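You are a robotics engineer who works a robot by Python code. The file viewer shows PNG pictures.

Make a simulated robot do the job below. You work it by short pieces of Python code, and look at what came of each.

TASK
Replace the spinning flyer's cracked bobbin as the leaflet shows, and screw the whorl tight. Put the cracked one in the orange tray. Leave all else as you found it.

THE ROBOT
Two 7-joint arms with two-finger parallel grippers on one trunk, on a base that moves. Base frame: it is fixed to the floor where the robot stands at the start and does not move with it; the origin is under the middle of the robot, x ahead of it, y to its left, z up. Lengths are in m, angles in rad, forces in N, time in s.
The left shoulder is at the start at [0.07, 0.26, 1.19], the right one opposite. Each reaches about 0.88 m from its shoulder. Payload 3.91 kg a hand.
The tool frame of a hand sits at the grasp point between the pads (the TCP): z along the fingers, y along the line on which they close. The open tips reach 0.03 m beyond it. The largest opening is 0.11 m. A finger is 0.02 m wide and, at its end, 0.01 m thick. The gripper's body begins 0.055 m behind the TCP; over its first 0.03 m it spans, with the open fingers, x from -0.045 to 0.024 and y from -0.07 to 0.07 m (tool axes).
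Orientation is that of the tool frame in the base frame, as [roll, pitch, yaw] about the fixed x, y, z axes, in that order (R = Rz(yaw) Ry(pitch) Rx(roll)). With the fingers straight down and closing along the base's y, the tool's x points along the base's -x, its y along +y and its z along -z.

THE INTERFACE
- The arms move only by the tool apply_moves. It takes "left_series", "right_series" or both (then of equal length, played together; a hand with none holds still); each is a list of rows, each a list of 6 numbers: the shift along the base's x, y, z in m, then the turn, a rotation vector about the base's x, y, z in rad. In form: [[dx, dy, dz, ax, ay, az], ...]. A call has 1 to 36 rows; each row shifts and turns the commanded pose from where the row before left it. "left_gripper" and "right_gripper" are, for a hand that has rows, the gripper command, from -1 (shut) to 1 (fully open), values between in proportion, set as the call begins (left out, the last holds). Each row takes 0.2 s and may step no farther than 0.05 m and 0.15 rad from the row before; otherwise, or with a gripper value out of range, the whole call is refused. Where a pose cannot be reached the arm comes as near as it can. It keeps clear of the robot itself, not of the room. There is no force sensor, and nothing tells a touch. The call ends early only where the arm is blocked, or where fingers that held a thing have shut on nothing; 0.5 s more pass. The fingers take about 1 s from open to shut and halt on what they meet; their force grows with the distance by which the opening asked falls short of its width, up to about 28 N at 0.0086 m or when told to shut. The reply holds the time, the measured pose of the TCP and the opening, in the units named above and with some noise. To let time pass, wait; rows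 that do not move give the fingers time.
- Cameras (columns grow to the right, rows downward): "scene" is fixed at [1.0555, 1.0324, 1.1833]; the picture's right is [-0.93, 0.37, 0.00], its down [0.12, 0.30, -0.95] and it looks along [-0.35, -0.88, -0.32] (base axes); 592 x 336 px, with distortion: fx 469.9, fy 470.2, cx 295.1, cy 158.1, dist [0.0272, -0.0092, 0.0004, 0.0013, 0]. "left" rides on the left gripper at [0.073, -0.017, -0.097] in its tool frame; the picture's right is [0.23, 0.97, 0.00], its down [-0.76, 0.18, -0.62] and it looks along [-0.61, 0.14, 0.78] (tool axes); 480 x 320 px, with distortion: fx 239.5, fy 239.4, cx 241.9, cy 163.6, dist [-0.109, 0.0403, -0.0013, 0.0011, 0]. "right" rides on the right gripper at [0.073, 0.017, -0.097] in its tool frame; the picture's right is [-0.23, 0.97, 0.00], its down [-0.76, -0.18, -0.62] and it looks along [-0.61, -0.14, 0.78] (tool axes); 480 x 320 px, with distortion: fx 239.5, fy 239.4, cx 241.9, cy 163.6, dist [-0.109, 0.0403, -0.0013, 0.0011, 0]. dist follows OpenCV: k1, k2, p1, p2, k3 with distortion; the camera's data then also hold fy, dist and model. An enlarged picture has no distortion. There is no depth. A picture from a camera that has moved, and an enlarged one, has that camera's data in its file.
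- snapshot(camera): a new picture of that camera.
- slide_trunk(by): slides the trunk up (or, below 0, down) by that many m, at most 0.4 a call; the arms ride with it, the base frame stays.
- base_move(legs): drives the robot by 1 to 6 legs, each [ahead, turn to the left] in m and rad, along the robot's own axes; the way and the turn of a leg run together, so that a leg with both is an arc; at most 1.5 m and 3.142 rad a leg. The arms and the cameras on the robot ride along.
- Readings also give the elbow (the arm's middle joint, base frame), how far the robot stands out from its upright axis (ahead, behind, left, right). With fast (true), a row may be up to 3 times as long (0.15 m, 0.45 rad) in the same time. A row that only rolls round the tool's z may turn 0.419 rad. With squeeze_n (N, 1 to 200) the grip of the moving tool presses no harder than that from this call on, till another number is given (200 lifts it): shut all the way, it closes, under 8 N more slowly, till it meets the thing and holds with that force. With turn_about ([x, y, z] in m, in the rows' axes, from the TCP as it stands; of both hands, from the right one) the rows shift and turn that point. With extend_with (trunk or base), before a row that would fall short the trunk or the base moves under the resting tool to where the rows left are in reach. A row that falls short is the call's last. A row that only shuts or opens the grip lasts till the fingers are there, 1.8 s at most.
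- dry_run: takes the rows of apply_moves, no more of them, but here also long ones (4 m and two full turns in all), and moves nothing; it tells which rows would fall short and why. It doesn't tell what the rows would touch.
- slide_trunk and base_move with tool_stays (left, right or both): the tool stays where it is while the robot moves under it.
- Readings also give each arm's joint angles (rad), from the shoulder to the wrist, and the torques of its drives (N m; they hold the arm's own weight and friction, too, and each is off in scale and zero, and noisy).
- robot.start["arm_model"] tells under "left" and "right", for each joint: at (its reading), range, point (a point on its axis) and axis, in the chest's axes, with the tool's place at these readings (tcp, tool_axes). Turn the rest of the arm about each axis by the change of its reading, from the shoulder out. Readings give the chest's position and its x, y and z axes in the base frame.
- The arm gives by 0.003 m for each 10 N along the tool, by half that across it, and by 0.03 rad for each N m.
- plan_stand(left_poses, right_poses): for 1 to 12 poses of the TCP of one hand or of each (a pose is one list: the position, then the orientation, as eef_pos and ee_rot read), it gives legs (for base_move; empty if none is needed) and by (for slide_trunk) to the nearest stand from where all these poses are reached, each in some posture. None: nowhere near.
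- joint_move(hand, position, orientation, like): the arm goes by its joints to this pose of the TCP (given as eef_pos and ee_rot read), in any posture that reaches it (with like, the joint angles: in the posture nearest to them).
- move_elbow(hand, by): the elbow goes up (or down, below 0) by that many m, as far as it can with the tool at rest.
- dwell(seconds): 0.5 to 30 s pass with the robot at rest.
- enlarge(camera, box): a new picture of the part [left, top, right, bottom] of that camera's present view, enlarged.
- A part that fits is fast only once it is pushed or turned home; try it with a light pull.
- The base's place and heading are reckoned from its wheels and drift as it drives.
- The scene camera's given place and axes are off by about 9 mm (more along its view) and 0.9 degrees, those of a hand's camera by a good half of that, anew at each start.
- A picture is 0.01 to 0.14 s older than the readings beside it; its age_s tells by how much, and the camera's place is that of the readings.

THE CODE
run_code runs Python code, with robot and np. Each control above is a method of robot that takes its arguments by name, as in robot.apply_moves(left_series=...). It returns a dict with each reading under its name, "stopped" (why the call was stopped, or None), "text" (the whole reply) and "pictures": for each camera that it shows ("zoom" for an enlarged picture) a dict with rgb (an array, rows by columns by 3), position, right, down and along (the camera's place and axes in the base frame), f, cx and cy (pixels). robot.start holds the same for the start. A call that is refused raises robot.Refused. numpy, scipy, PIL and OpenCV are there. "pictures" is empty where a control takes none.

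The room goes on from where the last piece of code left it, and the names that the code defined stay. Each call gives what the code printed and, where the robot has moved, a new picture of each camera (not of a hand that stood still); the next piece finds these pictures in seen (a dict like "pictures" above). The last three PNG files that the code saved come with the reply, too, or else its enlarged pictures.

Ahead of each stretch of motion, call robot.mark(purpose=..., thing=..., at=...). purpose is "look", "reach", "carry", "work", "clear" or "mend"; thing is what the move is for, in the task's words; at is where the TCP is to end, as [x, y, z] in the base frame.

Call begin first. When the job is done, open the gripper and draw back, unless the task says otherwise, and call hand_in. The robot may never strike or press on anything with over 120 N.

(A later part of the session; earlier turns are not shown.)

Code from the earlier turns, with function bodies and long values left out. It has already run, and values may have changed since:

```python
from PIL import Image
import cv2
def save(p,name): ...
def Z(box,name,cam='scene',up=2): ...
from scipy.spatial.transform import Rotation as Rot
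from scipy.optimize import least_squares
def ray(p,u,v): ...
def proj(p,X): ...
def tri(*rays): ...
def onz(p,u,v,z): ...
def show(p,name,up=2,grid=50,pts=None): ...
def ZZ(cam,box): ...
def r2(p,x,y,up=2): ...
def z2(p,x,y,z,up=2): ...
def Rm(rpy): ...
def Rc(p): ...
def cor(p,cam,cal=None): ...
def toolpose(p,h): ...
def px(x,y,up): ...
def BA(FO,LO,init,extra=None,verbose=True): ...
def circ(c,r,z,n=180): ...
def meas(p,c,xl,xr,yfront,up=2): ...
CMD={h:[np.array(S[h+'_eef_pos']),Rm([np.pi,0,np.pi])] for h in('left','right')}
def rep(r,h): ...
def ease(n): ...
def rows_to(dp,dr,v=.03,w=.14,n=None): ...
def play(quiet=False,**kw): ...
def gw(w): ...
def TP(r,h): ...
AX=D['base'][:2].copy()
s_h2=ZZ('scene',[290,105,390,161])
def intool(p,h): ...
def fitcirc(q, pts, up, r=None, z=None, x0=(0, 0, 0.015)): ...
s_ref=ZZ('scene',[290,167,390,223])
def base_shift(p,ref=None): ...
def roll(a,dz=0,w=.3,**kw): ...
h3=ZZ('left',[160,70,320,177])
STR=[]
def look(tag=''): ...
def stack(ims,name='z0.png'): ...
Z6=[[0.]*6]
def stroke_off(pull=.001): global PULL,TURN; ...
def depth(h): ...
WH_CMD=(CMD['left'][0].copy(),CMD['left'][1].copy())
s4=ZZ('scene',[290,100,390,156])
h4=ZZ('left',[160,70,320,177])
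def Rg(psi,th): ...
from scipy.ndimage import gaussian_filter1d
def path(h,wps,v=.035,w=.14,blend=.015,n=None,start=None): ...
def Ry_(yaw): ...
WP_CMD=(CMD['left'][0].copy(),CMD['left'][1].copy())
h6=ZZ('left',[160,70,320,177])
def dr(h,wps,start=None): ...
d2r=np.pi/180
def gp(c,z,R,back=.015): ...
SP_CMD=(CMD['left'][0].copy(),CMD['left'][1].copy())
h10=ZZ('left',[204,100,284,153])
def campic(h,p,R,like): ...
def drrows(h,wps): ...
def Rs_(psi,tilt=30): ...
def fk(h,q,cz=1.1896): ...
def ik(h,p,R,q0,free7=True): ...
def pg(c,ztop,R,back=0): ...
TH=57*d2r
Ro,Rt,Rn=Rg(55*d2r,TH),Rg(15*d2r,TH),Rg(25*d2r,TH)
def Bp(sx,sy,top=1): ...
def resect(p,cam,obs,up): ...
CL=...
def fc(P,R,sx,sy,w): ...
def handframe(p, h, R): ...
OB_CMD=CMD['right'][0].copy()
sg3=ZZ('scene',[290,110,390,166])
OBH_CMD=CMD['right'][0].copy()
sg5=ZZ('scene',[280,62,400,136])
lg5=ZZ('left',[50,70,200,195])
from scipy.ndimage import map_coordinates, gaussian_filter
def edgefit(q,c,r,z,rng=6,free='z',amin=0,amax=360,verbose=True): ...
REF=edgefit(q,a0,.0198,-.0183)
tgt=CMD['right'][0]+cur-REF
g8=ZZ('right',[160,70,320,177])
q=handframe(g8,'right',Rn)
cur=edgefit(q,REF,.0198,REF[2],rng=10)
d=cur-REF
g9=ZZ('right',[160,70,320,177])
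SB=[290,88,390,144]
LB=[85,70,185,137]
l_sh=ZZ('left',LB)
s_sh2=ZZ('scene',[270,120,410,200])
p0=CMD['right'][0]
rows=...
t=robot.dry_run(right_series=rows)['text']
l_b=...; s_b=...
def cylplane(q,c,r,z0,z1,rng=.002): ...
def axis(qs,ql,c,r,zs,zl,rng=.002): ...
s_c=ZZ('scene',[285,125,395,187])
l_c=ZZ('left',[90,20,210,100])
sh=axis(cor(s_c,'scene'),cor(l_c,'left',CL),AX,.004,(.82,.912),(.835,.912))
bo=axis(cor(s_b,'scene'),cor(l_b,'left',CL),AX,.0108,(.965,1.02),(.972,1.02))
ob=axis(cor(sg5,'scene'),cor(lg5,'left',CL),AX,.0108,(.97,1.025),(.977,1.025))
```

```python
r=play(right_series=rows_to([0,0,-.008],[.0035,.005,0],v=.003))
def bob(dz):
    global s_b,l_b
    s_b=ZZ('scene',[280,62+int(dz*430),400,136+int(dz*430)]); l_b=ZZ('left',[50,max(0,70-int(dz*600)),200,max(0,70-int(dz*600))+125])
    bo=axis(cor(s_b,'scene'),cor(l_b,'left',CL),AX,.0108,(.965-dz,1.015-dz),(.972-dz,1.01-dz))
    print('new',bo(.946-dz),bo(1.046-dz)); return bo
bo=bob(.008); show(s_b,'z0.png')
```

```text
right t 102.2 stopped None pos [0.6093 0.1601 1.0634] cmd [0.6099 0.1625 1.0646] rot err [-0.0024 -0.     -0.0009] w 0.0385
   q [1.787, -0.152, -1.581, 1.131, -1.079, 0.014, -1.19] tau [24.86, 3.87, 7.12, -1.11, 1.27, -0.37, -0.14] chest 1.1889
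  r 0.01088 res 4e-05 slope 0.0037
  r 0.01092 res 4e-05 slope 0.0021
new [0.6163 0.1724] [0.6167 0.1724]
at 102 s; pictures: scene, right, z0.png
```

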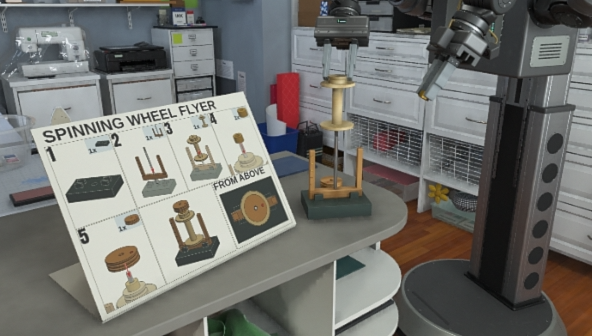

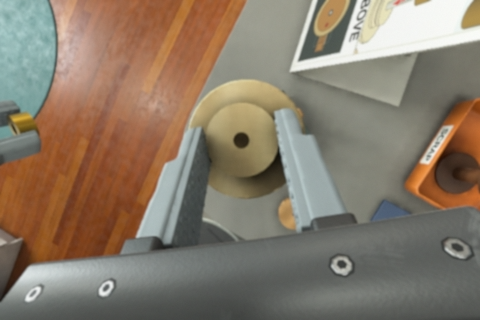

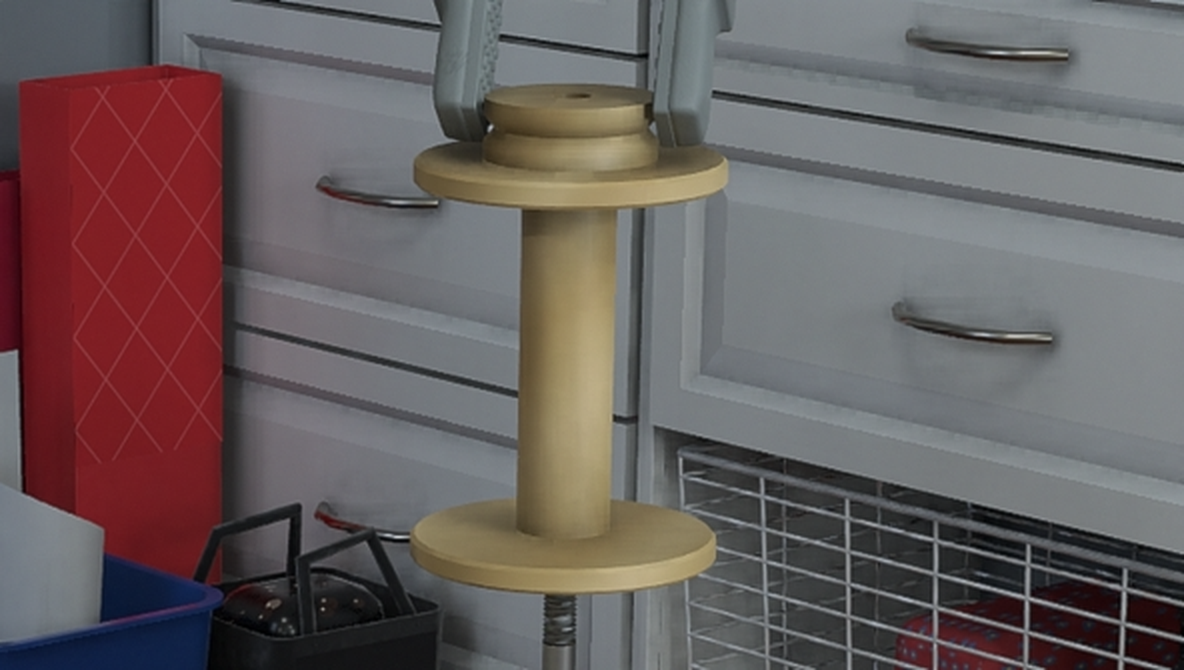

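```python
r=play(right_series=[[.0003,.0003,-.001,0,0,0]]+[[0,0,-.002,0,0,0]]*5)
bo=bob(.019); show(s_b,'z0.png')
g10=ZZ('right',[160,70,320,177]); edgefit(handframe(g10,'right',Rn),REF,.0198,REF[2]);edgefit(handframe(g9,'right',Rn),REF,.0198,REF[2])
```

```text
right t 103.7 stopped None pos [0.6101 0.1612 1.0516] cmd [0.6102 0.1628 1.0536] rot err [-0.0029 -0.0007 -0.0014] w 0.0385
   q [1.768, -0.154, -1.592, 1.129, -1.065, 0.0, -1.196] tau [24.58, 3.08, 7.74, -1.45, 1.28, -0.26, -0.1] chest 1.1889
  r 0.01092 res 4e-05 slope 0.0025
  r 0.01091 res 4e-05 slope 0.0011
new [0.6173 0.1735] [0.6176 0.1735]
fit [ 0.011   0.0053 -0.0173] 107 3.435995395264027e-05
fit [ 0.011   0.0053 -0.0173] 109 3.546617327691848e-05
at 104 s; pictures: scene, right, z0.png
```

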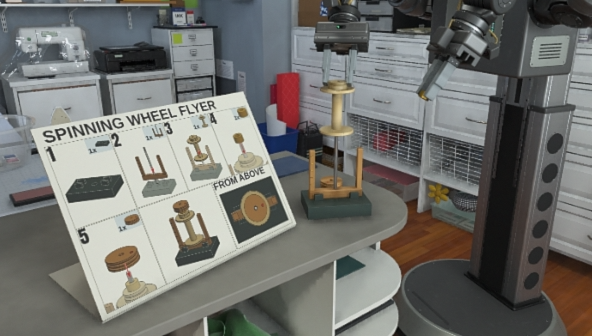

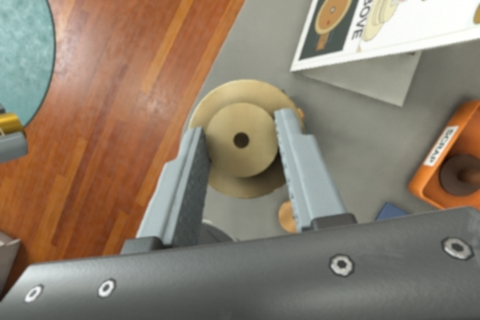

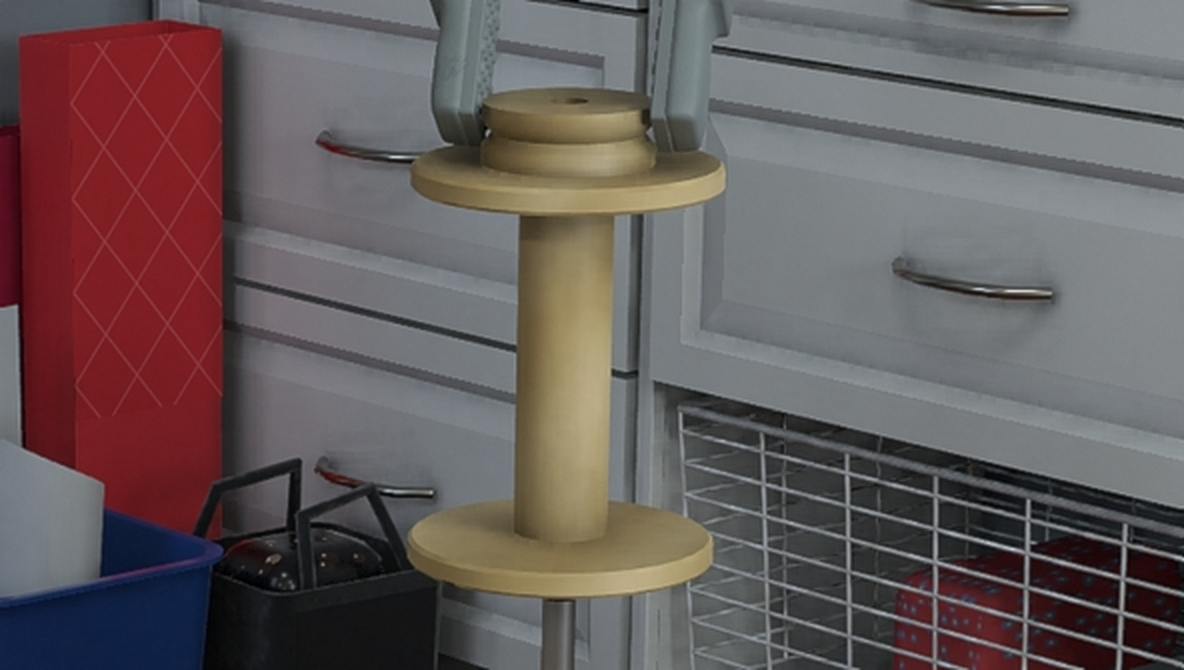

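```python
r=play(right_series=path('right',[(np.r_[OB_CMD[:2],1.04],None),(OB_CMD+[0,0,.008],None),(OB_CMD-[0,0,.0005],None,.003)],v=.011,blend=.004))
s_d=ZZ('scene',[290,110,390,166]); p=ZZ('scene',[290,167,390,223]); print(base_shift(p))
def side(ims):
    o=Image.new('RGB',(sum(i.shape[1] for i in ims),max(i.shape[0] for i in ims)));x=0
    for i in ims: o.paste(Image.fromarray(i),(x,0));x+=i.shape[1]
    return o
stack([side([sg3['rgb'],s_d['rgb']]),side([s_ref['rgb'],p['rgb']])])
```

```text
right t 107.2 stopped None pos [0.6091 0.1618 0.9215] cmd [0.6099 0.1625 0.9221] rot err [-0.0001 -0.0037 -0.001 ] w 0.0385
   q [1.546, -0.152, -1.712, 1.126, -0.887, -0.14, -1.276] tau [24.5, 1.53, 7.3, 0.38, 1.13, -0.34, -0.08] chest 1.1889
[(0, 0, 0.99), (0, 0, 0.98), (0, 0, 1.0), (1, 0, 0.99), (0, 0, 0.83)]
at 107 s; pictures: scene, right, z0.png
```

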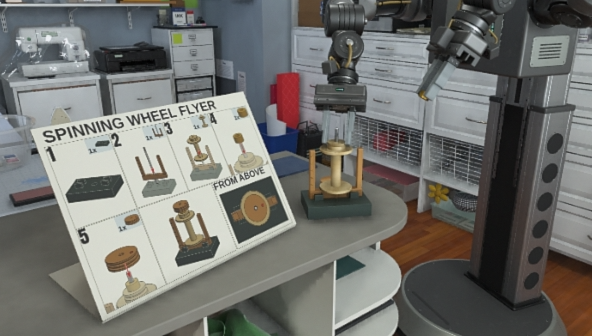

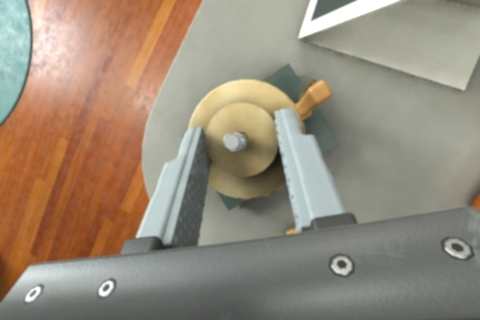

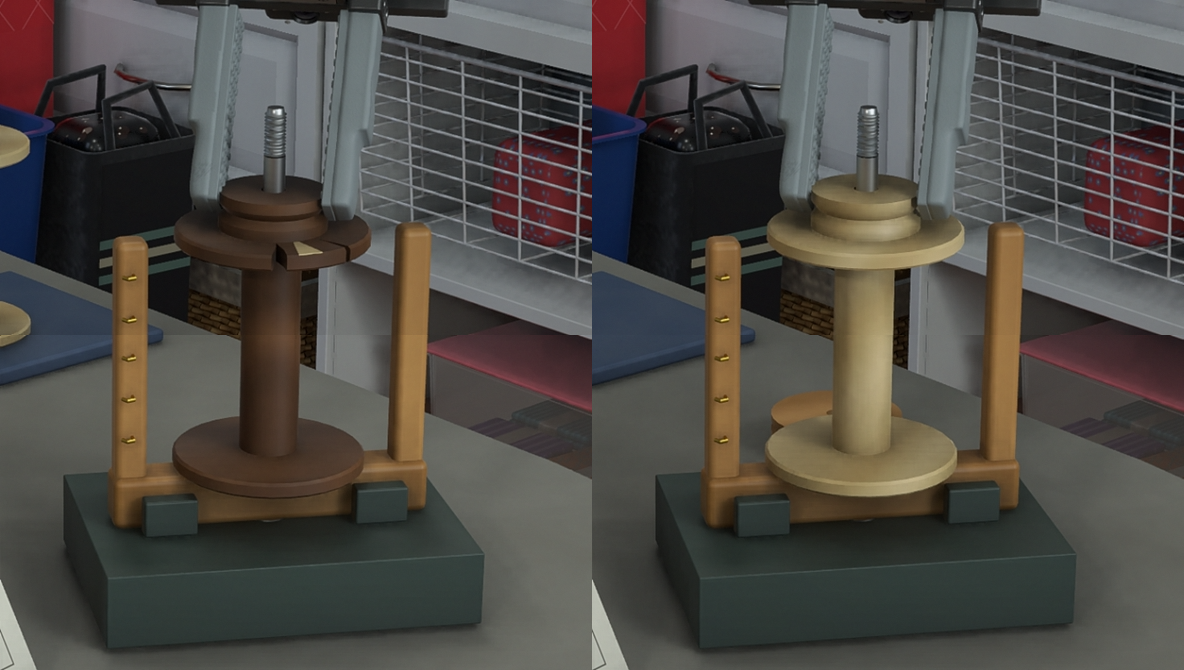

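```python
RPARK=np.array([.50,-.21,1.05])
robot.mark(purpose='clear',thing='new bobbin',at=list(RPARK))
r=play(right_series=Z6,right_gripper=gw(.066))
rr=path('right',[(pg(AX,.9093,Ro,.06),Ro,.02),(RPARK,Rg(30*d2r,TH))],v=.04)
ll=Z6*4+path('left',[(SP_CMD[0]+[-.005,.005,.065],SP_CMD[1]),(SP_CMD[0]+[0,0,.042],SP_CMD[1],.01)],v=.03)
n=max(len(rr),len(ll)); rr+=Z6*(n-len(rr)); ll+=Z6*(n-len(ll))
t=robot.dry_run(left_series=ll,right_series=rr)['text']; print(t,n)
if t.startswith('every'):
    robot.mark(purpose='carry',thing='spacer',at=list(SP_CMD[0]))
    r=play(left_series=ll,right_series=rr)
    h11=ZZ('left',[204,100,284,153]); stack([side([h10['rgb'],h11['rgb']])],'z1.png')
    s11=ZZ('scene',[290,100,390,156]); show(s11,'z0.png')
```

```text
right t 107.9 stopped None pos [0.6092 0.1619 0.9211] cmd [0.6099 0.1625 0.9221] rot err [-0.0001 -0.0037 -0.001 ] w 0.0657
   q [1.546, -0.152, -1.712, 1.124, -0.887, -0.138, -1.278] tau [24.03, 0.83, 7.36, -0.19, 1.18, -0.24, -0.2] chest 1.1889
every row is in reach 15
left t 111.4 stopped None pos [0.6151 0.1705 0.9779] cmd [0.6155 0.1718 0.9774] rot err [-0.0022 -0.0021 -0.0066] w 0.0199
   q [1.915, 0.222, -2.121, 1.318, -1.192, 0.44, 2.051] tau [25.67, -0.57, 6.57, -3.74, -0.12, -0.19, -0.09] chest 1.1888
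right t 111.4 stopped None pos [ 0.4982 -0.2103  1.0487] cmd [ 0.5  -0.21  1.05] rot err [ 0.0031 -0.0063  0.0031] w 0.0657
   q [1.887, 0.82, -1.632, 2.316, -1.225, -0.211, -0.593] tau [17.13, 0.47, 7.19, -2.15, 0.77, -0.6, -0.19] chest 1.1888
at 111 s; pictures: scene, right, left, z1.png, z0.png
```

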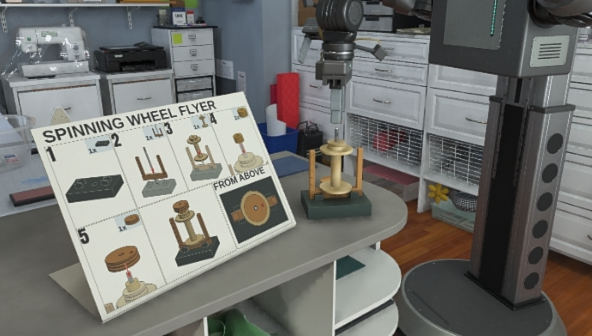

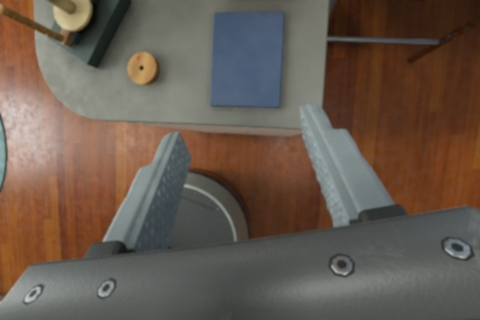

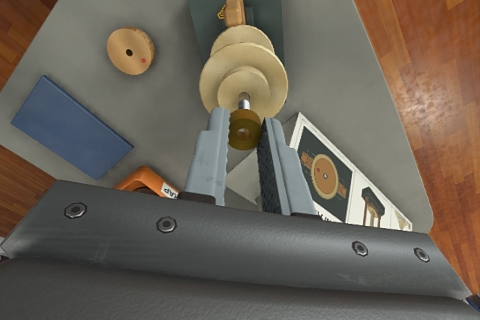

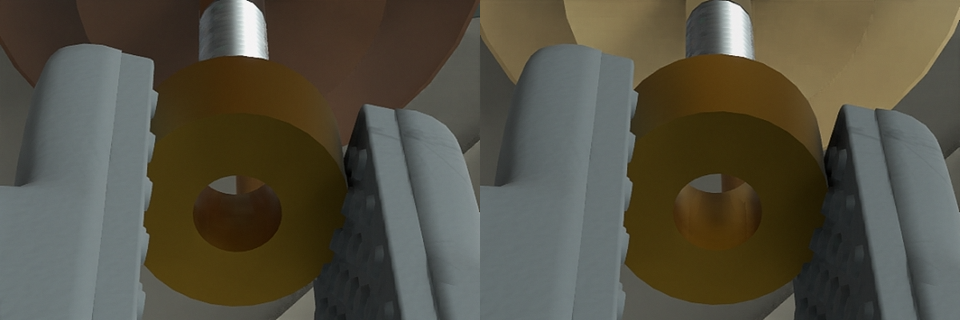

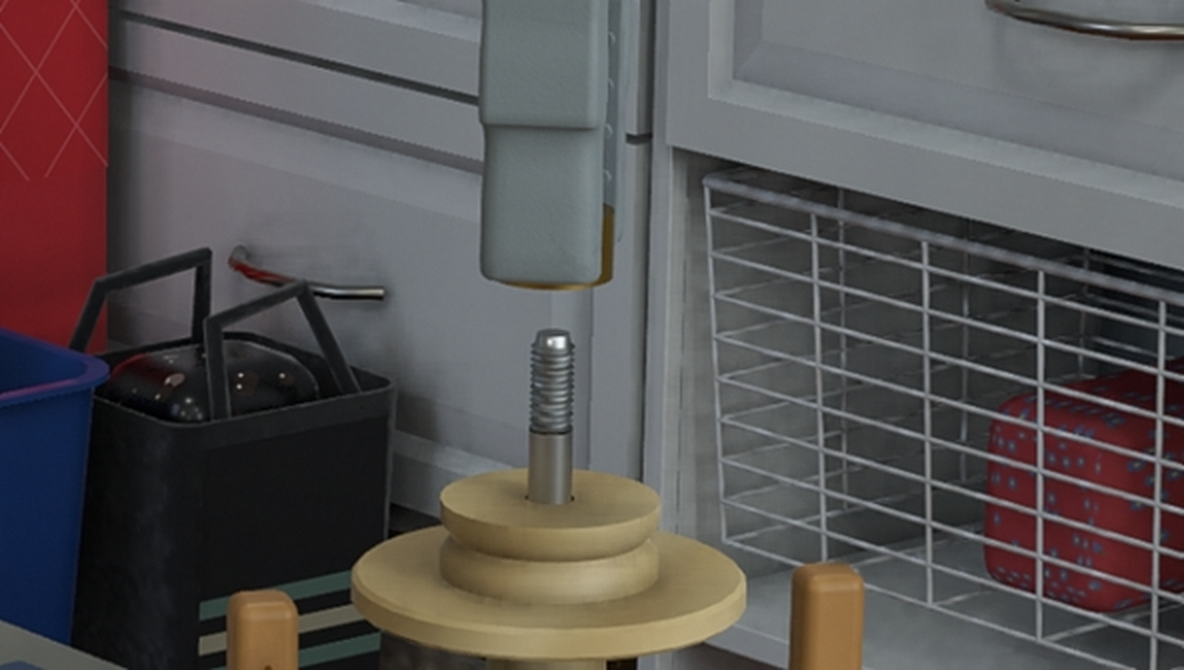

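```python
q=handframe(h11,'left',CMD['left'][1])
hc=onz(q,237.5,212.5,-.0195); print(hc)
lat,f=cylplane(q,hc,.004,-.072,-.058); e=f(-.065); print(lat,e)
d=np.r_[lat*e,0]; print(d)
if abs(e)<.001:
    r=play(left_series=[list(np.r_[d+[0,0,-.003],0,0,0])]+[[0,0,-.003,0,0,0]]+[[0,0,-.002,0,0,0]]*6)
h12=ZZ('left',[204,100,284,153]); s12=ZZ('scene',[290,100,390,156]); stack([side([s12['rgb'],h12['rgb']])],'z1.png')
```

```text
[-0.0002 -0.     -0.0195]
  r 0.00352 res 0.00014 slope 0.1386
[0.3374 0.9414] 0.00029576115522338543
[0.0001 0.0003 0.    ]
left t 113.3 stopped None pos [0.6168 0.1707 0.9605] cmd [0.6156 0.1721 0.9594] rot err [-0.0016 -0.0013 -0.0066] w 0.0199
   q [1.883, 0.222, -2.122, 1.312, -1.176, 0.414, 2.051] tau [25.46, -0.97, 6.49, -4.04, -0.08, -0.29, -0.08] chest 1.1888
at 113 s; pictures: scene, left, z1.png
```

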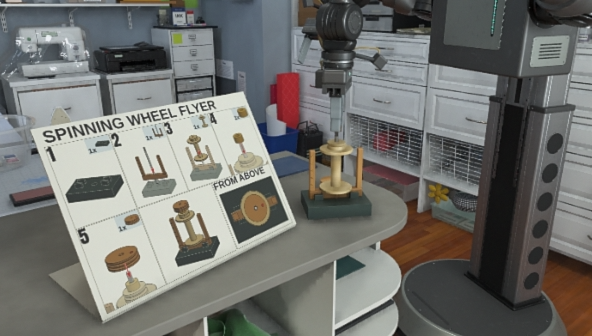

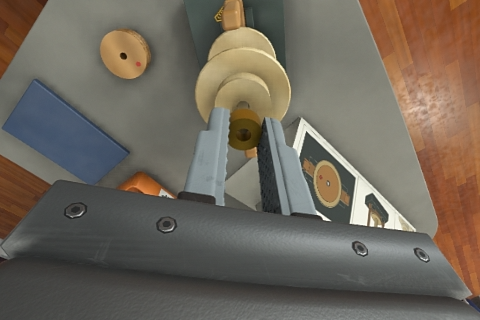

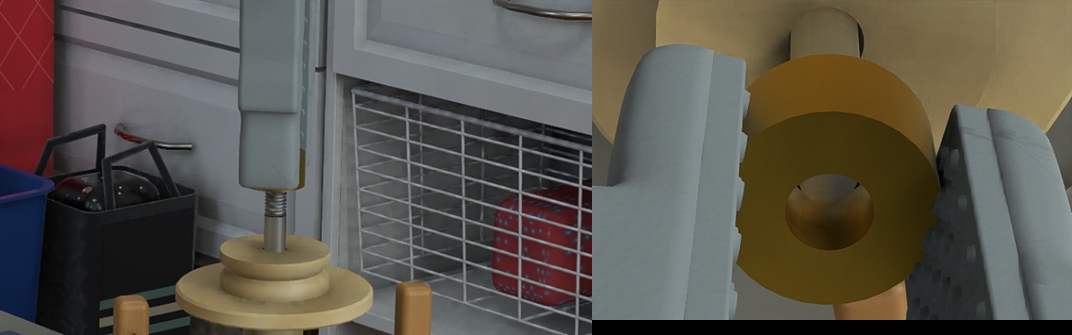

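```python
r=play(left_series=rows_to([0,0,-.0245],[0,0,0],v=.007))
robot.mark(purpose='clear',thing='spacer',at=[.6156,.1721,.985])
r=play(left_series=Z6,left_gripper=gw(.074))
robot.mark(purpose='reach',thing='whorl',at=list(WP_CMD[0]))
rows=path('left',[([.6156,.1721,.988],None,.025),([.572,.07,.975],Ry_(-.2)),([.56,.04,.90],WP_CMD[1]),([.56,.04,.81],None),(WP_CMD[0]+[0,0,.001],None,.012)],blend=.012)
r=play(left_series=rows)
h13=ZZ('left',[160,70,320,177]); s13=ZZ('scene',[290,100,390,156])
stack([side([s4['rgb'],s13['rgb']]),side([h6['rgb'],h13['rgb']])],'z1.png')
RW=WP_CMD[1]
for p,uv,z in((h3,(504.5,420.5),-.0143),(h4,(503,429.5),-.0128),(h6,(500,408.5),-.0163),(h13,(500,403),-.0173)):
    q=handframe(p,'left',RW); a0=z2(q,*uv,z); edgefit(q,a0,.0278,z,rng=5)
```

```text
left t 114.8 stopped None pos [0.6154 0.1721 0.9362] cmd [0.6156 0.1721 0.9349] rot err [-0.0022 -0.0021 -0.0066] w 0.0199
   q [1.848, 0.216, -2.152, 1.312, -1.127, 0.391, 2.068] tau [25.13, -1.43, 5.83, -3.82, -0.16, -0.13, -0.08] chest 1.1901
left t 115.5 stopped None pos [0.6161 0.1718 0.9331] cmd [0.6156 0.1721 0.9349] rot err [-0.0016 -0.0013 -0.0066] w 0.0742
   q [1.848, 0.216, -2.152, 1.312, -1.129, 0.391, 2.066] tau [26.14, -1.14, 6.28, -3.83, -0.23, -0.17, -0.08] chest 1.1907
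left t 118.9 stopped None pos [0.561  0.0389 0.7804] cmd [0.56   0.04   0.7797] rot err [ 0.0014 -0.0031 -0.0066] w 0.0742
   q [1.485, -0.033, -2.03, 1.154, -1.117, 0.098, 2.744] tau [25.39, -1.85, 6.25, -1.66, -0.17, -0.22, -0.07] chest 1.1909
fit [-0.0006 -0.0001 -0.0138] 110 6.454673661732135e-05
fit [ 0.0002 -0.0001 -0.0135] 105 4.5901180184628604e-05
fit [ 0.0004 -0.0003 -0.0177] 120 4.368976593303181e-05
fit [-0.0001  0.0003 -0.0175] 120 4.274035704226499e-05
at 119 s; pictures: scene, left, z1.png
```

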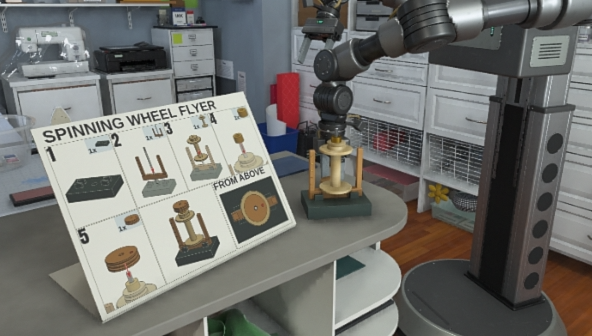

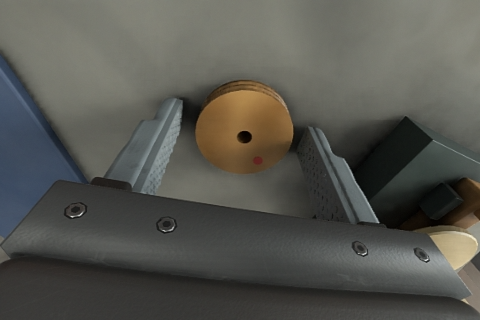

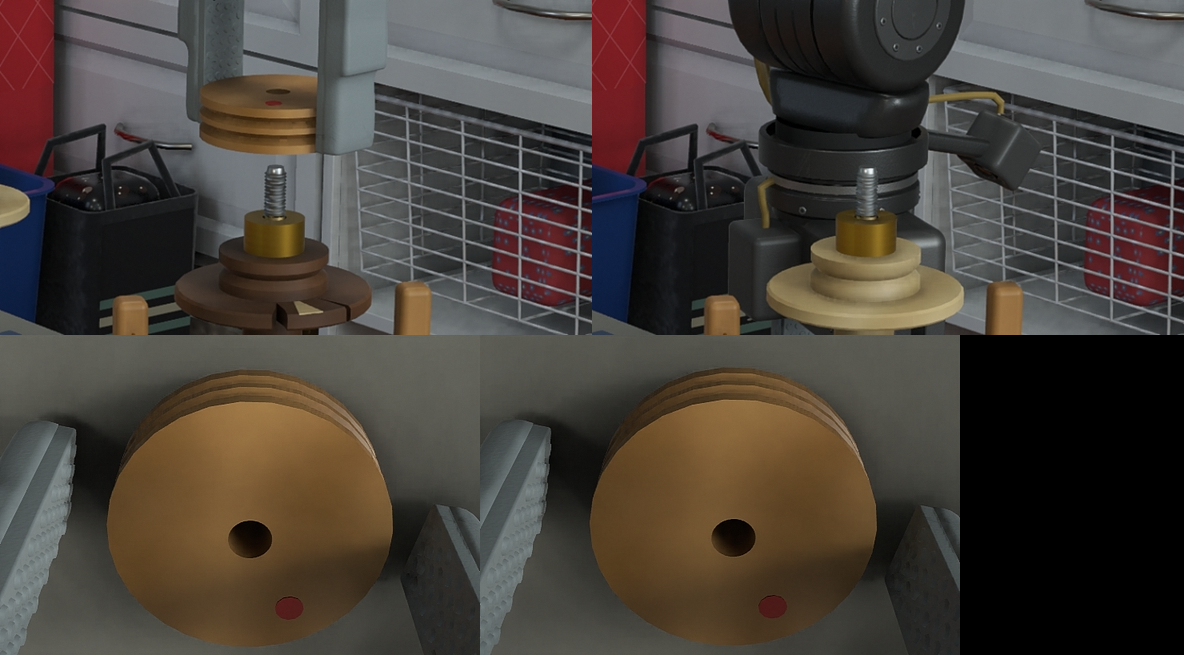

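```python
r=play(left_series=[[0,.0002,-.0025,0,0,0]]+Z6*3,left_gripper=-1)
h14=ZZ('left',[160,70,320,177]); w_in=edgefit(handframe(h14,'left',WH_CMD[1]),[0,0],.0278,-.015,rng=8)
robot.mark(purpose='carry',thing='whorl',at=list(WH_CMD[0]))
W0=np.array([.6155,.1719,.9755])
rows=path('left',[([.56,.04,.92],None),([.575,.075,.99],Ry_(.05)),(W0+[0,0,.014],WH_CMD[1]),(W0,None,.006)],blend=.012)
r=play(left_series=rows)
h15=ZZ('left',[160,70,320,177]); s15=ZZ('scene',[290,100,390,156]); h15b=ZZ('left',[160,20,320,127])
stack([side([s4['rgb'],s15['rgb']]),side([h4['rgb'],h15['rgb']])],'z1.png')
q=handframe(h15,'left',WH_CMD[1]); w_in=edgefit(q,[0,0],.0278,-.015,rng=8)
show(h15b,'z0.png')
```

```text
left t 120.0 stopped None pos [0.5609 0.0398 0.7781] cmd [0.56   0.0402 0.7772] rot err [ 0.0013 -0.0051 -0.0066] w 0.0544
   q [1.482, -0.035, -2.032, 1.148, -1.115, 0.096, 2.742] tau [24.51, -1.98, 6.28, -2.04, -0.11, -0.09, -0.11] chest 1.1909
fit [ 0.0006  0.0001 -0.015 ] 110 5.700206855887083e-05
left t 123.0 stopped None pos [0.6167 0.1726 0.9764] cmd [0.6155 0.1719 0.9755] rot err [-0.0008 -0.0024 -0.01  ] w 0.0544
   q [1.868, 0.239, -2.019, 1.288, -1.286, 0.38, 2.939] tau [25.78, -1.23, 6.52, -3.83, -0.11, -0.25, -0.07] chest 1.1907
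fit [ 0.0006  0.0001 -0.015 ] 109 5.395463961349253e-05
at 123 s; pictures: scene, left, z1.png, z0.png
```

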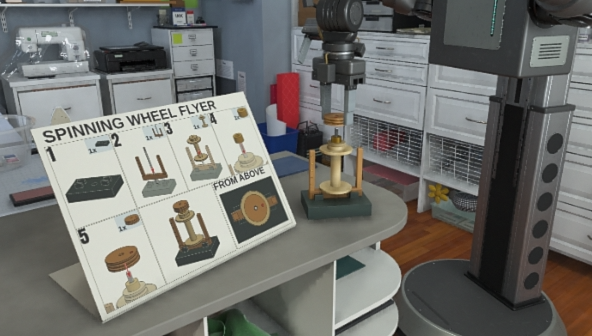

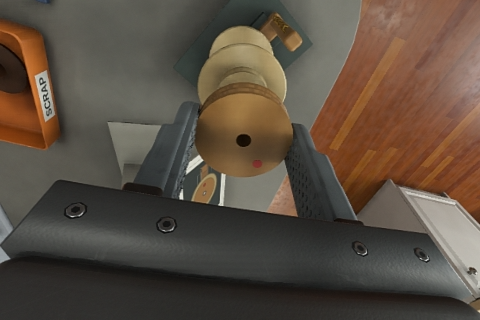

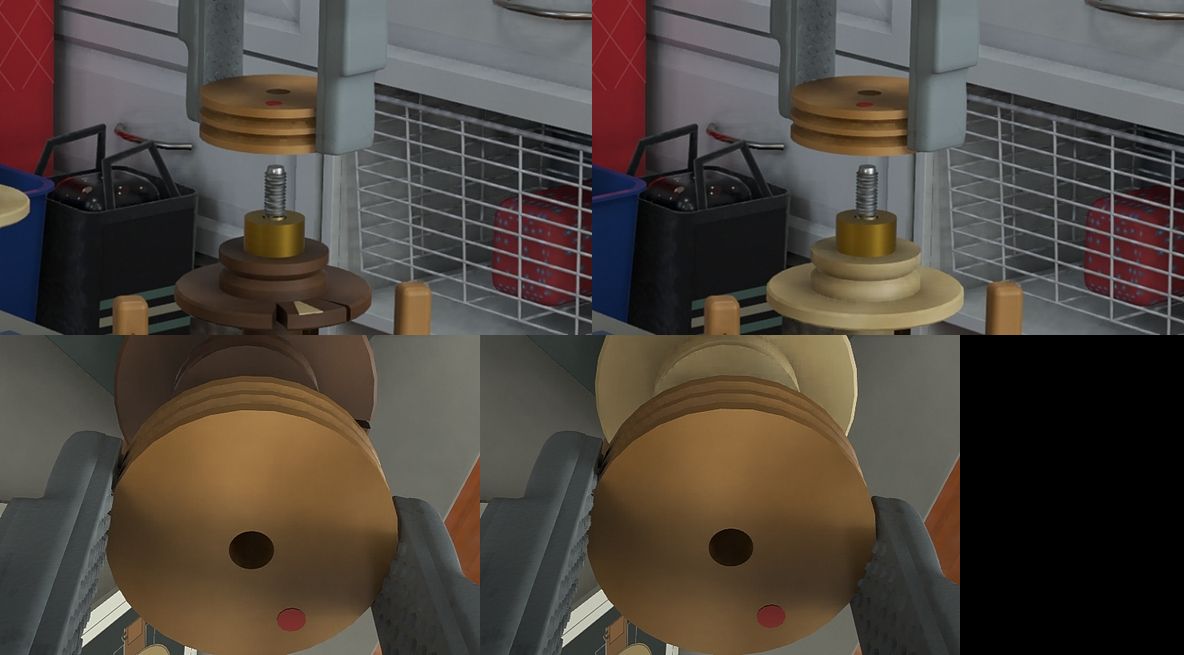

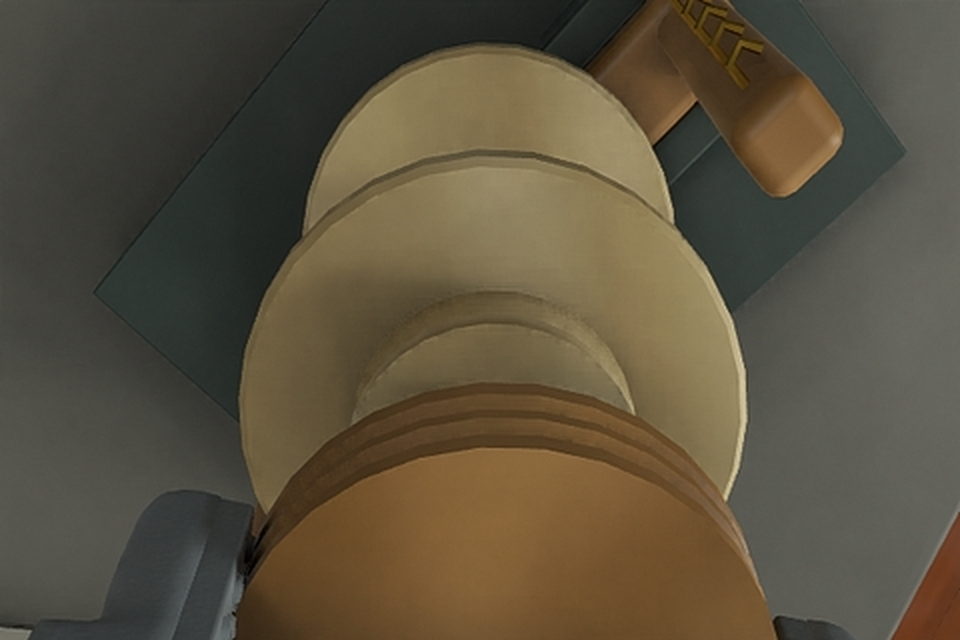

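```python
def whorl_h(guess):
    p=ZZ('scene',[290,105,390,161]); q=cor(p,'scene'); g=p['rgb'].astype(float)
    u,v=proj(q,circ(AX,.0278,.9327+guess)).T; k=v.argmin(); x=int(round(u[k]));y=int(round(v[k]))
    pr=(g[y-14:y+15,x-8:x+9,0]-g[y-14:y+15,x-8:x+9,2]).mean(1); d=np.diff(pr); i=d.argmax(); w=np.clip(d[max(0,i-2):i+3],0,None); ye=y-14+.5+(w*np.arange(max(0,i-2),max(0,i-2)+len(w))).sum()/w.sum()
    v2=proj(q,circ(AX,.0278,.9337+guess))[:,1].min()
    return guess+(ye-v[k])/(v2-v[k])*.001,p
print(whorl_h(.029)[0])
r=play(left_series=[[0,0,-.004,0,0,0]]*2+[[0,0,-.002,0,0,0]]*4)
hh,p=whorl_h(.013); print(hh)
if hh<.0145:
    r=play(left_series=[[0,0,-.00225,0,0,0]]*4); hh,p=whorl_h(.005); print(hh)
TURN=0; stack([look('on')])
```

```text
0.02921618414186349
left t 124.5 stopped None pos [0.6151 0.1716 0.9596] cmd [0.6155 0.1719 0.9595] rot err [-0.0008 -0.0024 -0.012 ] w 0.0544
   q [1.838, 0.239, -2.021, 1.285, -1.271, 0.354, 2.943] tau [25.96, -1.59, 6.4, -3.81, -0.15, -0.18, -0.14] chest 1.1907
0.012724403764957481
left t 125.7 stopped None pos [0.6154 0.172  0.9526] cmd [0.6155 0.1719 0.9505] rot err [ 0.0001 -0.0021 -0.012 ] w 0.0544
   q [1.824, 0.239, -2.021, 1.281, -1.264, 0.344, 2.941] tau [22.95, -1.65, 5.68, -3.16, -0.13, -0.35, -0.09] chest 1.1908
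0.00512160635802098
[(0, 0, 0.99), (0, 0, 1.0), (0, 0, 1.0), (-1, 0, 0.99), (-1, 0, 0.97)]
at 126 s; pictures: scene, left, z0.png
```

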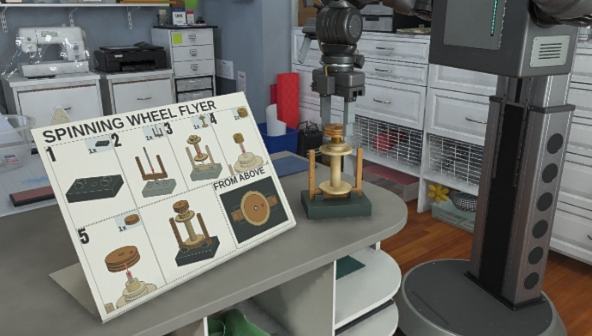

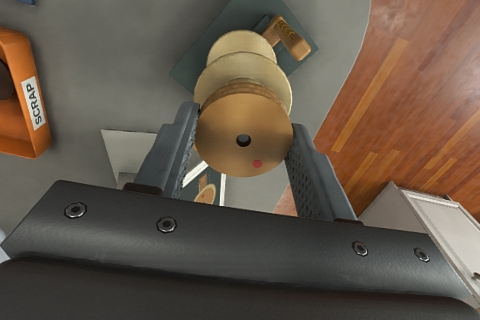

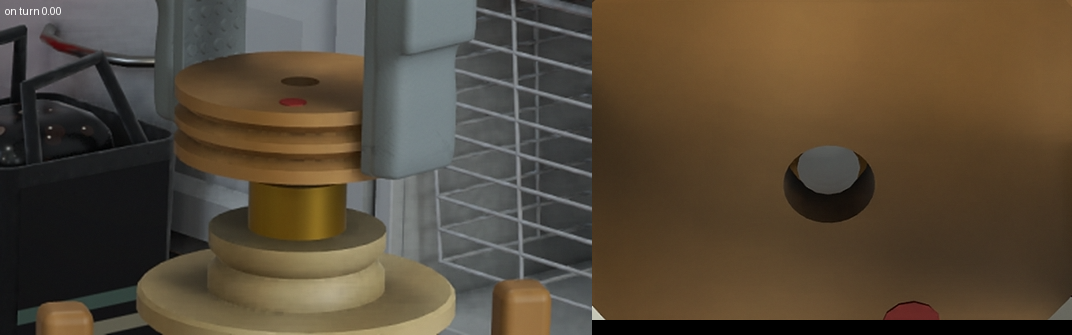

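```python
robot.mark(purpose='work',thing='whorl',at=[.6155,.1719,.9465])
r=roll(-5.9,-.0008,w=.3); TURN+=5.9
print(whorl_h(.004)[0]); stack([look('on')])
```

```text
left t 130.5 stopped None pos [0.6162 0.1709 0.9506] cmd [0.6155 0.1719 0.9497] rot err [-0.0018  0.0011 -0.0062] w 0.0544
   q [1.958, 0.169, -2.34, 1.367, -0.946, 0.51, -2.784] tau [25.36, -1.37, 4.94, -4.36, -0.15, -0.19, -0.14] chest 1.191
0.003959342681633863
[(0, 0, 1.0), (0, 0, 1.0), (0, 0, 1.0), (0, 0, 0.99), (1, 0, 0.97)]
at 130 s; pictures: scene, left, z0.png
```

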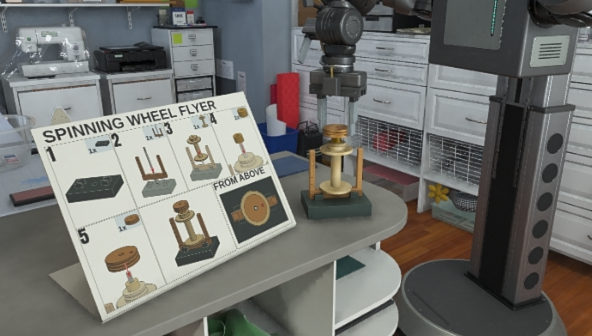

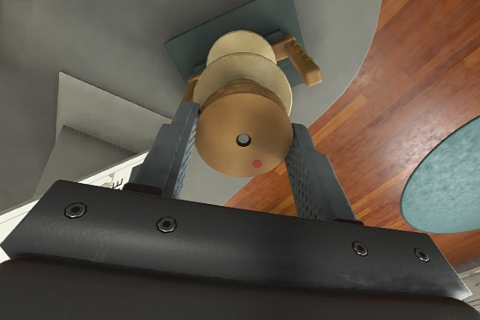

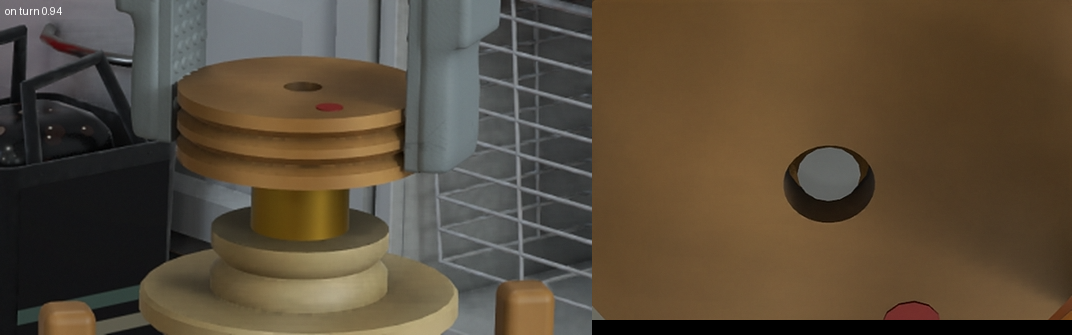

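```python
def stroke_on(a=5.9,back=5.9,w=.38):
    global TURN
    play(True,left_series=Z6,left_gripper=gw(.068))
    roll(back,0,w=.41,quiet=True)
    play(True,left_series=Z6,left_gripper=-1)
    r=roll(-a,-a/2/np.pi*.00125,w=w); TURN+=a
    return r
ims=[]
for i in range(3):
    r=stroke_on(w=.38 if i<2 else .3); ex=.00512-TURN/2/np.pi*.00125; hh=whorl_h(ex)[0]; print('height',hh,'expected',ex); ims.append(look('on'))
    if r['stopped'] or abs(hh-ex)>.0006: break
stack(ims)
```

```text
left t 140.2 stopped None pos [0.6164 0.1713 0.949 ] cmd [0.6155 0.1719 0.9485] rot err [ 0.0013  0.0025 -0.0052] w 0.0548
   q [1.96, 0.164, -2.353, 1.365, -0.934, 0.513, -2.779] tau [24.1, -1.41, 4.76, -4.02, -0.07, -0.04, -0.14] chest 1.1908
height 0.002809547200550523 expected 0.002772464589394544
[(0, 0, 0.99), (0, 0, 1.0), (0, 0, 1.0), (0, 0, 0.99), (0, 0, 0.97)]
left t 149.7 stopped None pos [0.6158 0.172  0.9488] cmd [0.6155 0.1719 0.9474] rot err [ 0.0026  0.001  -0.0032] w 0.0542
   q [1.943, 0.173, -2.318, 1.356, -0.974, 0.494, -2.794] tau [25.65, -1.24, 5.04, -4.32, -0.07, -0.07, -0.13] chest 1.1904
height 0.0016608690807875712 expected 0.0015986968840918155
[(0, 0, 0.99), (0, 0, 1.0), (0, 0, 1.0), (0, 0, 0.99), (0, 0, 0.98)]
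left t 160.5 stopped None pos [0.6158 0.1718 0.9471] cmd [0.6155 0.1719 0.9462] rot err [ 0.0004  0.0004 -0.0032] w 0.0532
   q [1.943, 0.175, -2.323, 1.361, -0.962, 0.492, -2.791] tau [26.75, -0.7, 5.67, -4.42, -0.17, -0.09, -0.19] chest 1.1904
height 0.0005426001191922147 expected 0.0004249291787890878
[(0, 0, 0.99), (0, 0, 1.0), (0, 0, 1.0), (0, -1, 0.98), (1, 0, 0.98)]
at 160 s; pictures: scene, left, z0.png
```

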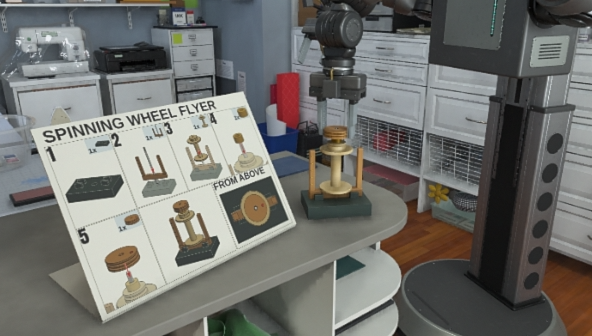

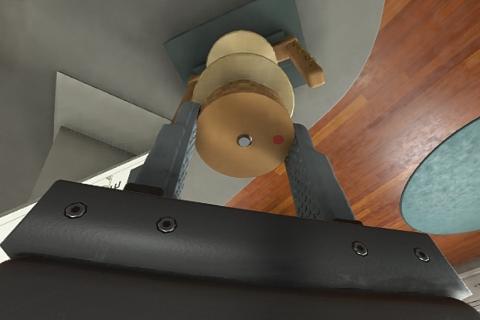

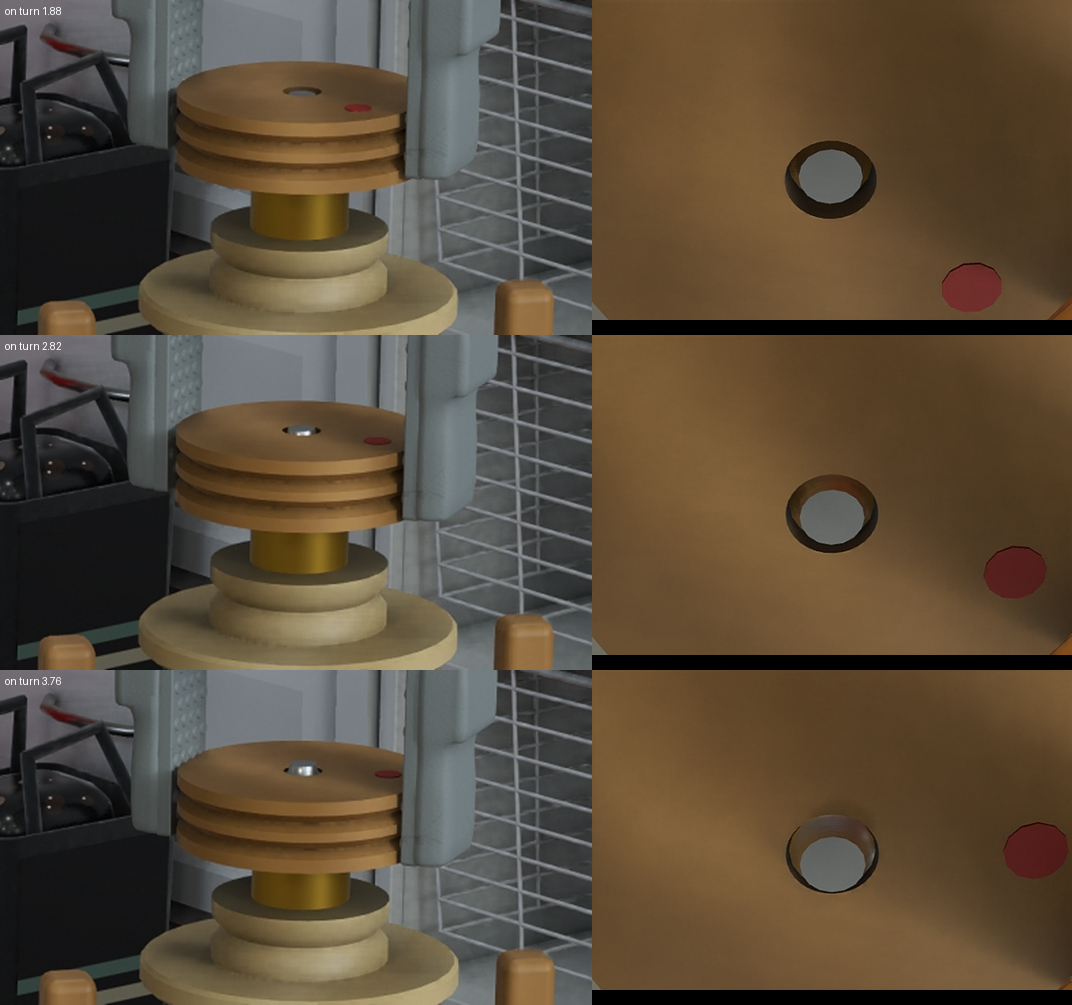

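```python
def whorl_hp(p,guess=0):
    q=cor(p,'scene'); g=p['rgb'].astype(float)
    u,v=proj(q,circ(AX,.0278,.9327+guess)).T; k=v.argmin(); x=int(round(u[k]));y=int(round(v[k]))
    pr=(g[y-14:y+15,x-8:x+9,0]-g[y-14:y+15,x-8:x+9,2]).mean(1); d=np.diff(pr); i=d.argmax(); w=np.clip(d[max(0,i-2):i+3],0,None); ye=y-14+.5+(w*np.arange(max(0,i-2),max(0,i-2)+len(w))).sum()/w.sum()
    v2=proj(q,circ(AX,.0278,.9337+guess))[:,1].min()
    return guess+(ye-v[k])/(v2-v[k])*.001
print('home reads',whorl_hp(s_h2))
def dot():
    h=ZZ('left',[180,90,310,177]); a=h['rgb'].astype(float); m=(a[...,0]>1.9*a[...,1])&(a[...,0]>40)&(a[...,2]>.6*a[...,1])
    n,lab,st,ce=cv2.connectedComponentsWithStats(m.astype(np.uint8)); k=1+st[1:,4].argmax(); return ce[k]
def state(r):
    e=Rot.from_matrix(Rm(r['left_ee_rot'])@CMD['left'][1].T).as_rotvec()[2]; bs=base_shift(ZZ('scene',[290,167,390,223])); dd=dot()
    print(f"turn {TURN/2/np.pi:.3f} err {e:.4f} tau7 {r['left_joint torques'][6]} dot {dd.round(1)} base {[b_[:2] for b_ in bs]} {r['stopped']}")
    return e,r['left_joint torques'][6],dd,bs
r=stroke_on(1.15,3.0,w=.15); e0,t0,d0,bs=state(r)
for i in range(8):
    r=play(True,left_series=[[0,0,0,0,0,-.06]]*2); TURN+=.12
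    e,t7,dd,bs=state(r)
    if r['stopped'] or t7<-.55 or np.linalg.norm(dd-d0)>3 or abs(bs[0][0])>1 or abs(bs[2][0])>1: break
print(whorl_h(0)[0]); stack([look('on')])
```

```text
home reads 0.00013457709454950666
left t 167.7 stopped None pos [0.6162 0.172  0.9448] cmd [0.6155 0.1719 0.9459] rot err [-0.0027  0.0006 -0.0022] w 0.0542
   q [1.902, 0.199, -2.231, 1.335, -1.059, 0.449, -0.993] tau [26.06, -1.48, 5.7, -4.18, -0.03, -0.2, -0.22] chest 1.1896
turn 3.939 err -0.0022 tau7 -0.22 dot [114.8 210. ] base [(0, 0), (0, 0), (0, 0), (0, 0), (1, 0)] None
turn 3.958 err -0.0022 tau7 -0.1 dot [114.9 210.1] base [(0, 0), (0, 0), (0, 0), (0, 0), (1, 0)] None
turn 3.977 err 0.0038 tau7 -0.26 dot [114.7 210.2] base [(0, 0), (0, 0), (0, 0), (0, 0), (1, 0)] None
turn 3.996 err 0.0068 tau7 -0.42 dot [114.9 210.1] base [(0, 0), (0, 0), (0, 0), (0, -1), (1, 0)] None
turn 4.015 err 0.0158 tau7 -0.72 dot [115.6 216.8] base [(0, 0), (0, 0), (0, 0), (0, -1), (1, -1)] None
0.00047667320166577245
[(0, 0, 0.99), (0, 0, 1.0), (0, 0, 1.0), (0, -1, 0.99), (1, -1, 0.96)]
at 172 s; pictures: scene, left, z0.png
```

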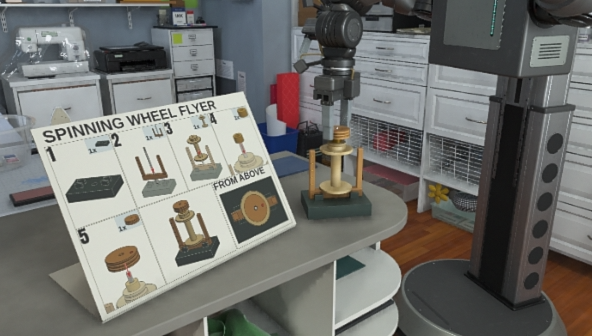

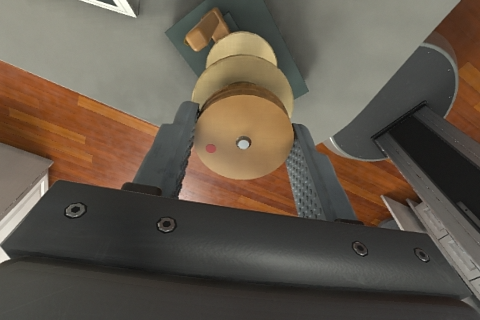

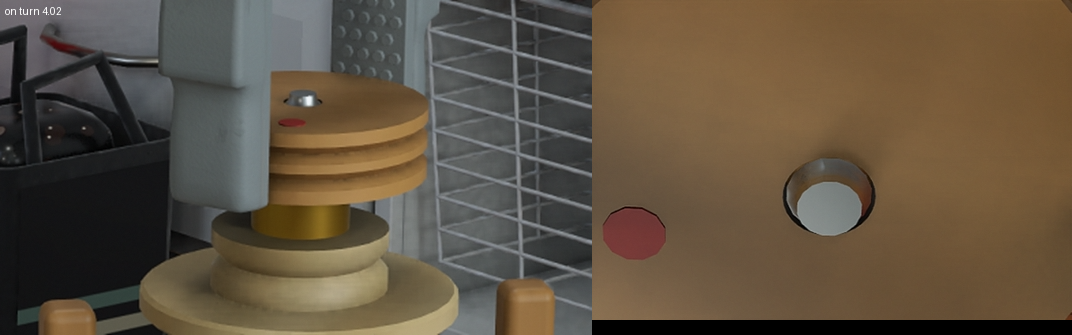

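```python
sA=STR[-1][1]
r=play(True,left_series=[[0,0,0,0,0,-.04]]*2); TURN+=.08
e,t7,dd,bs=state(r)
stack([side([sA['rgb']]),look('on')])
```

```text
turn 4.028 err 0.0098 tau7 -0.62 dot [120.7 218.6] base [(0, 0), (0, 0), (0, 0), (0, -1), (1, -1)] None
[(0, 0, 0.99), (0, 0, 1.0), (0, 0, 1.0), (0, -1, 0.98), (1, -1, 0.96)]
at 173 s; pictures: scene, left, z0.png
```

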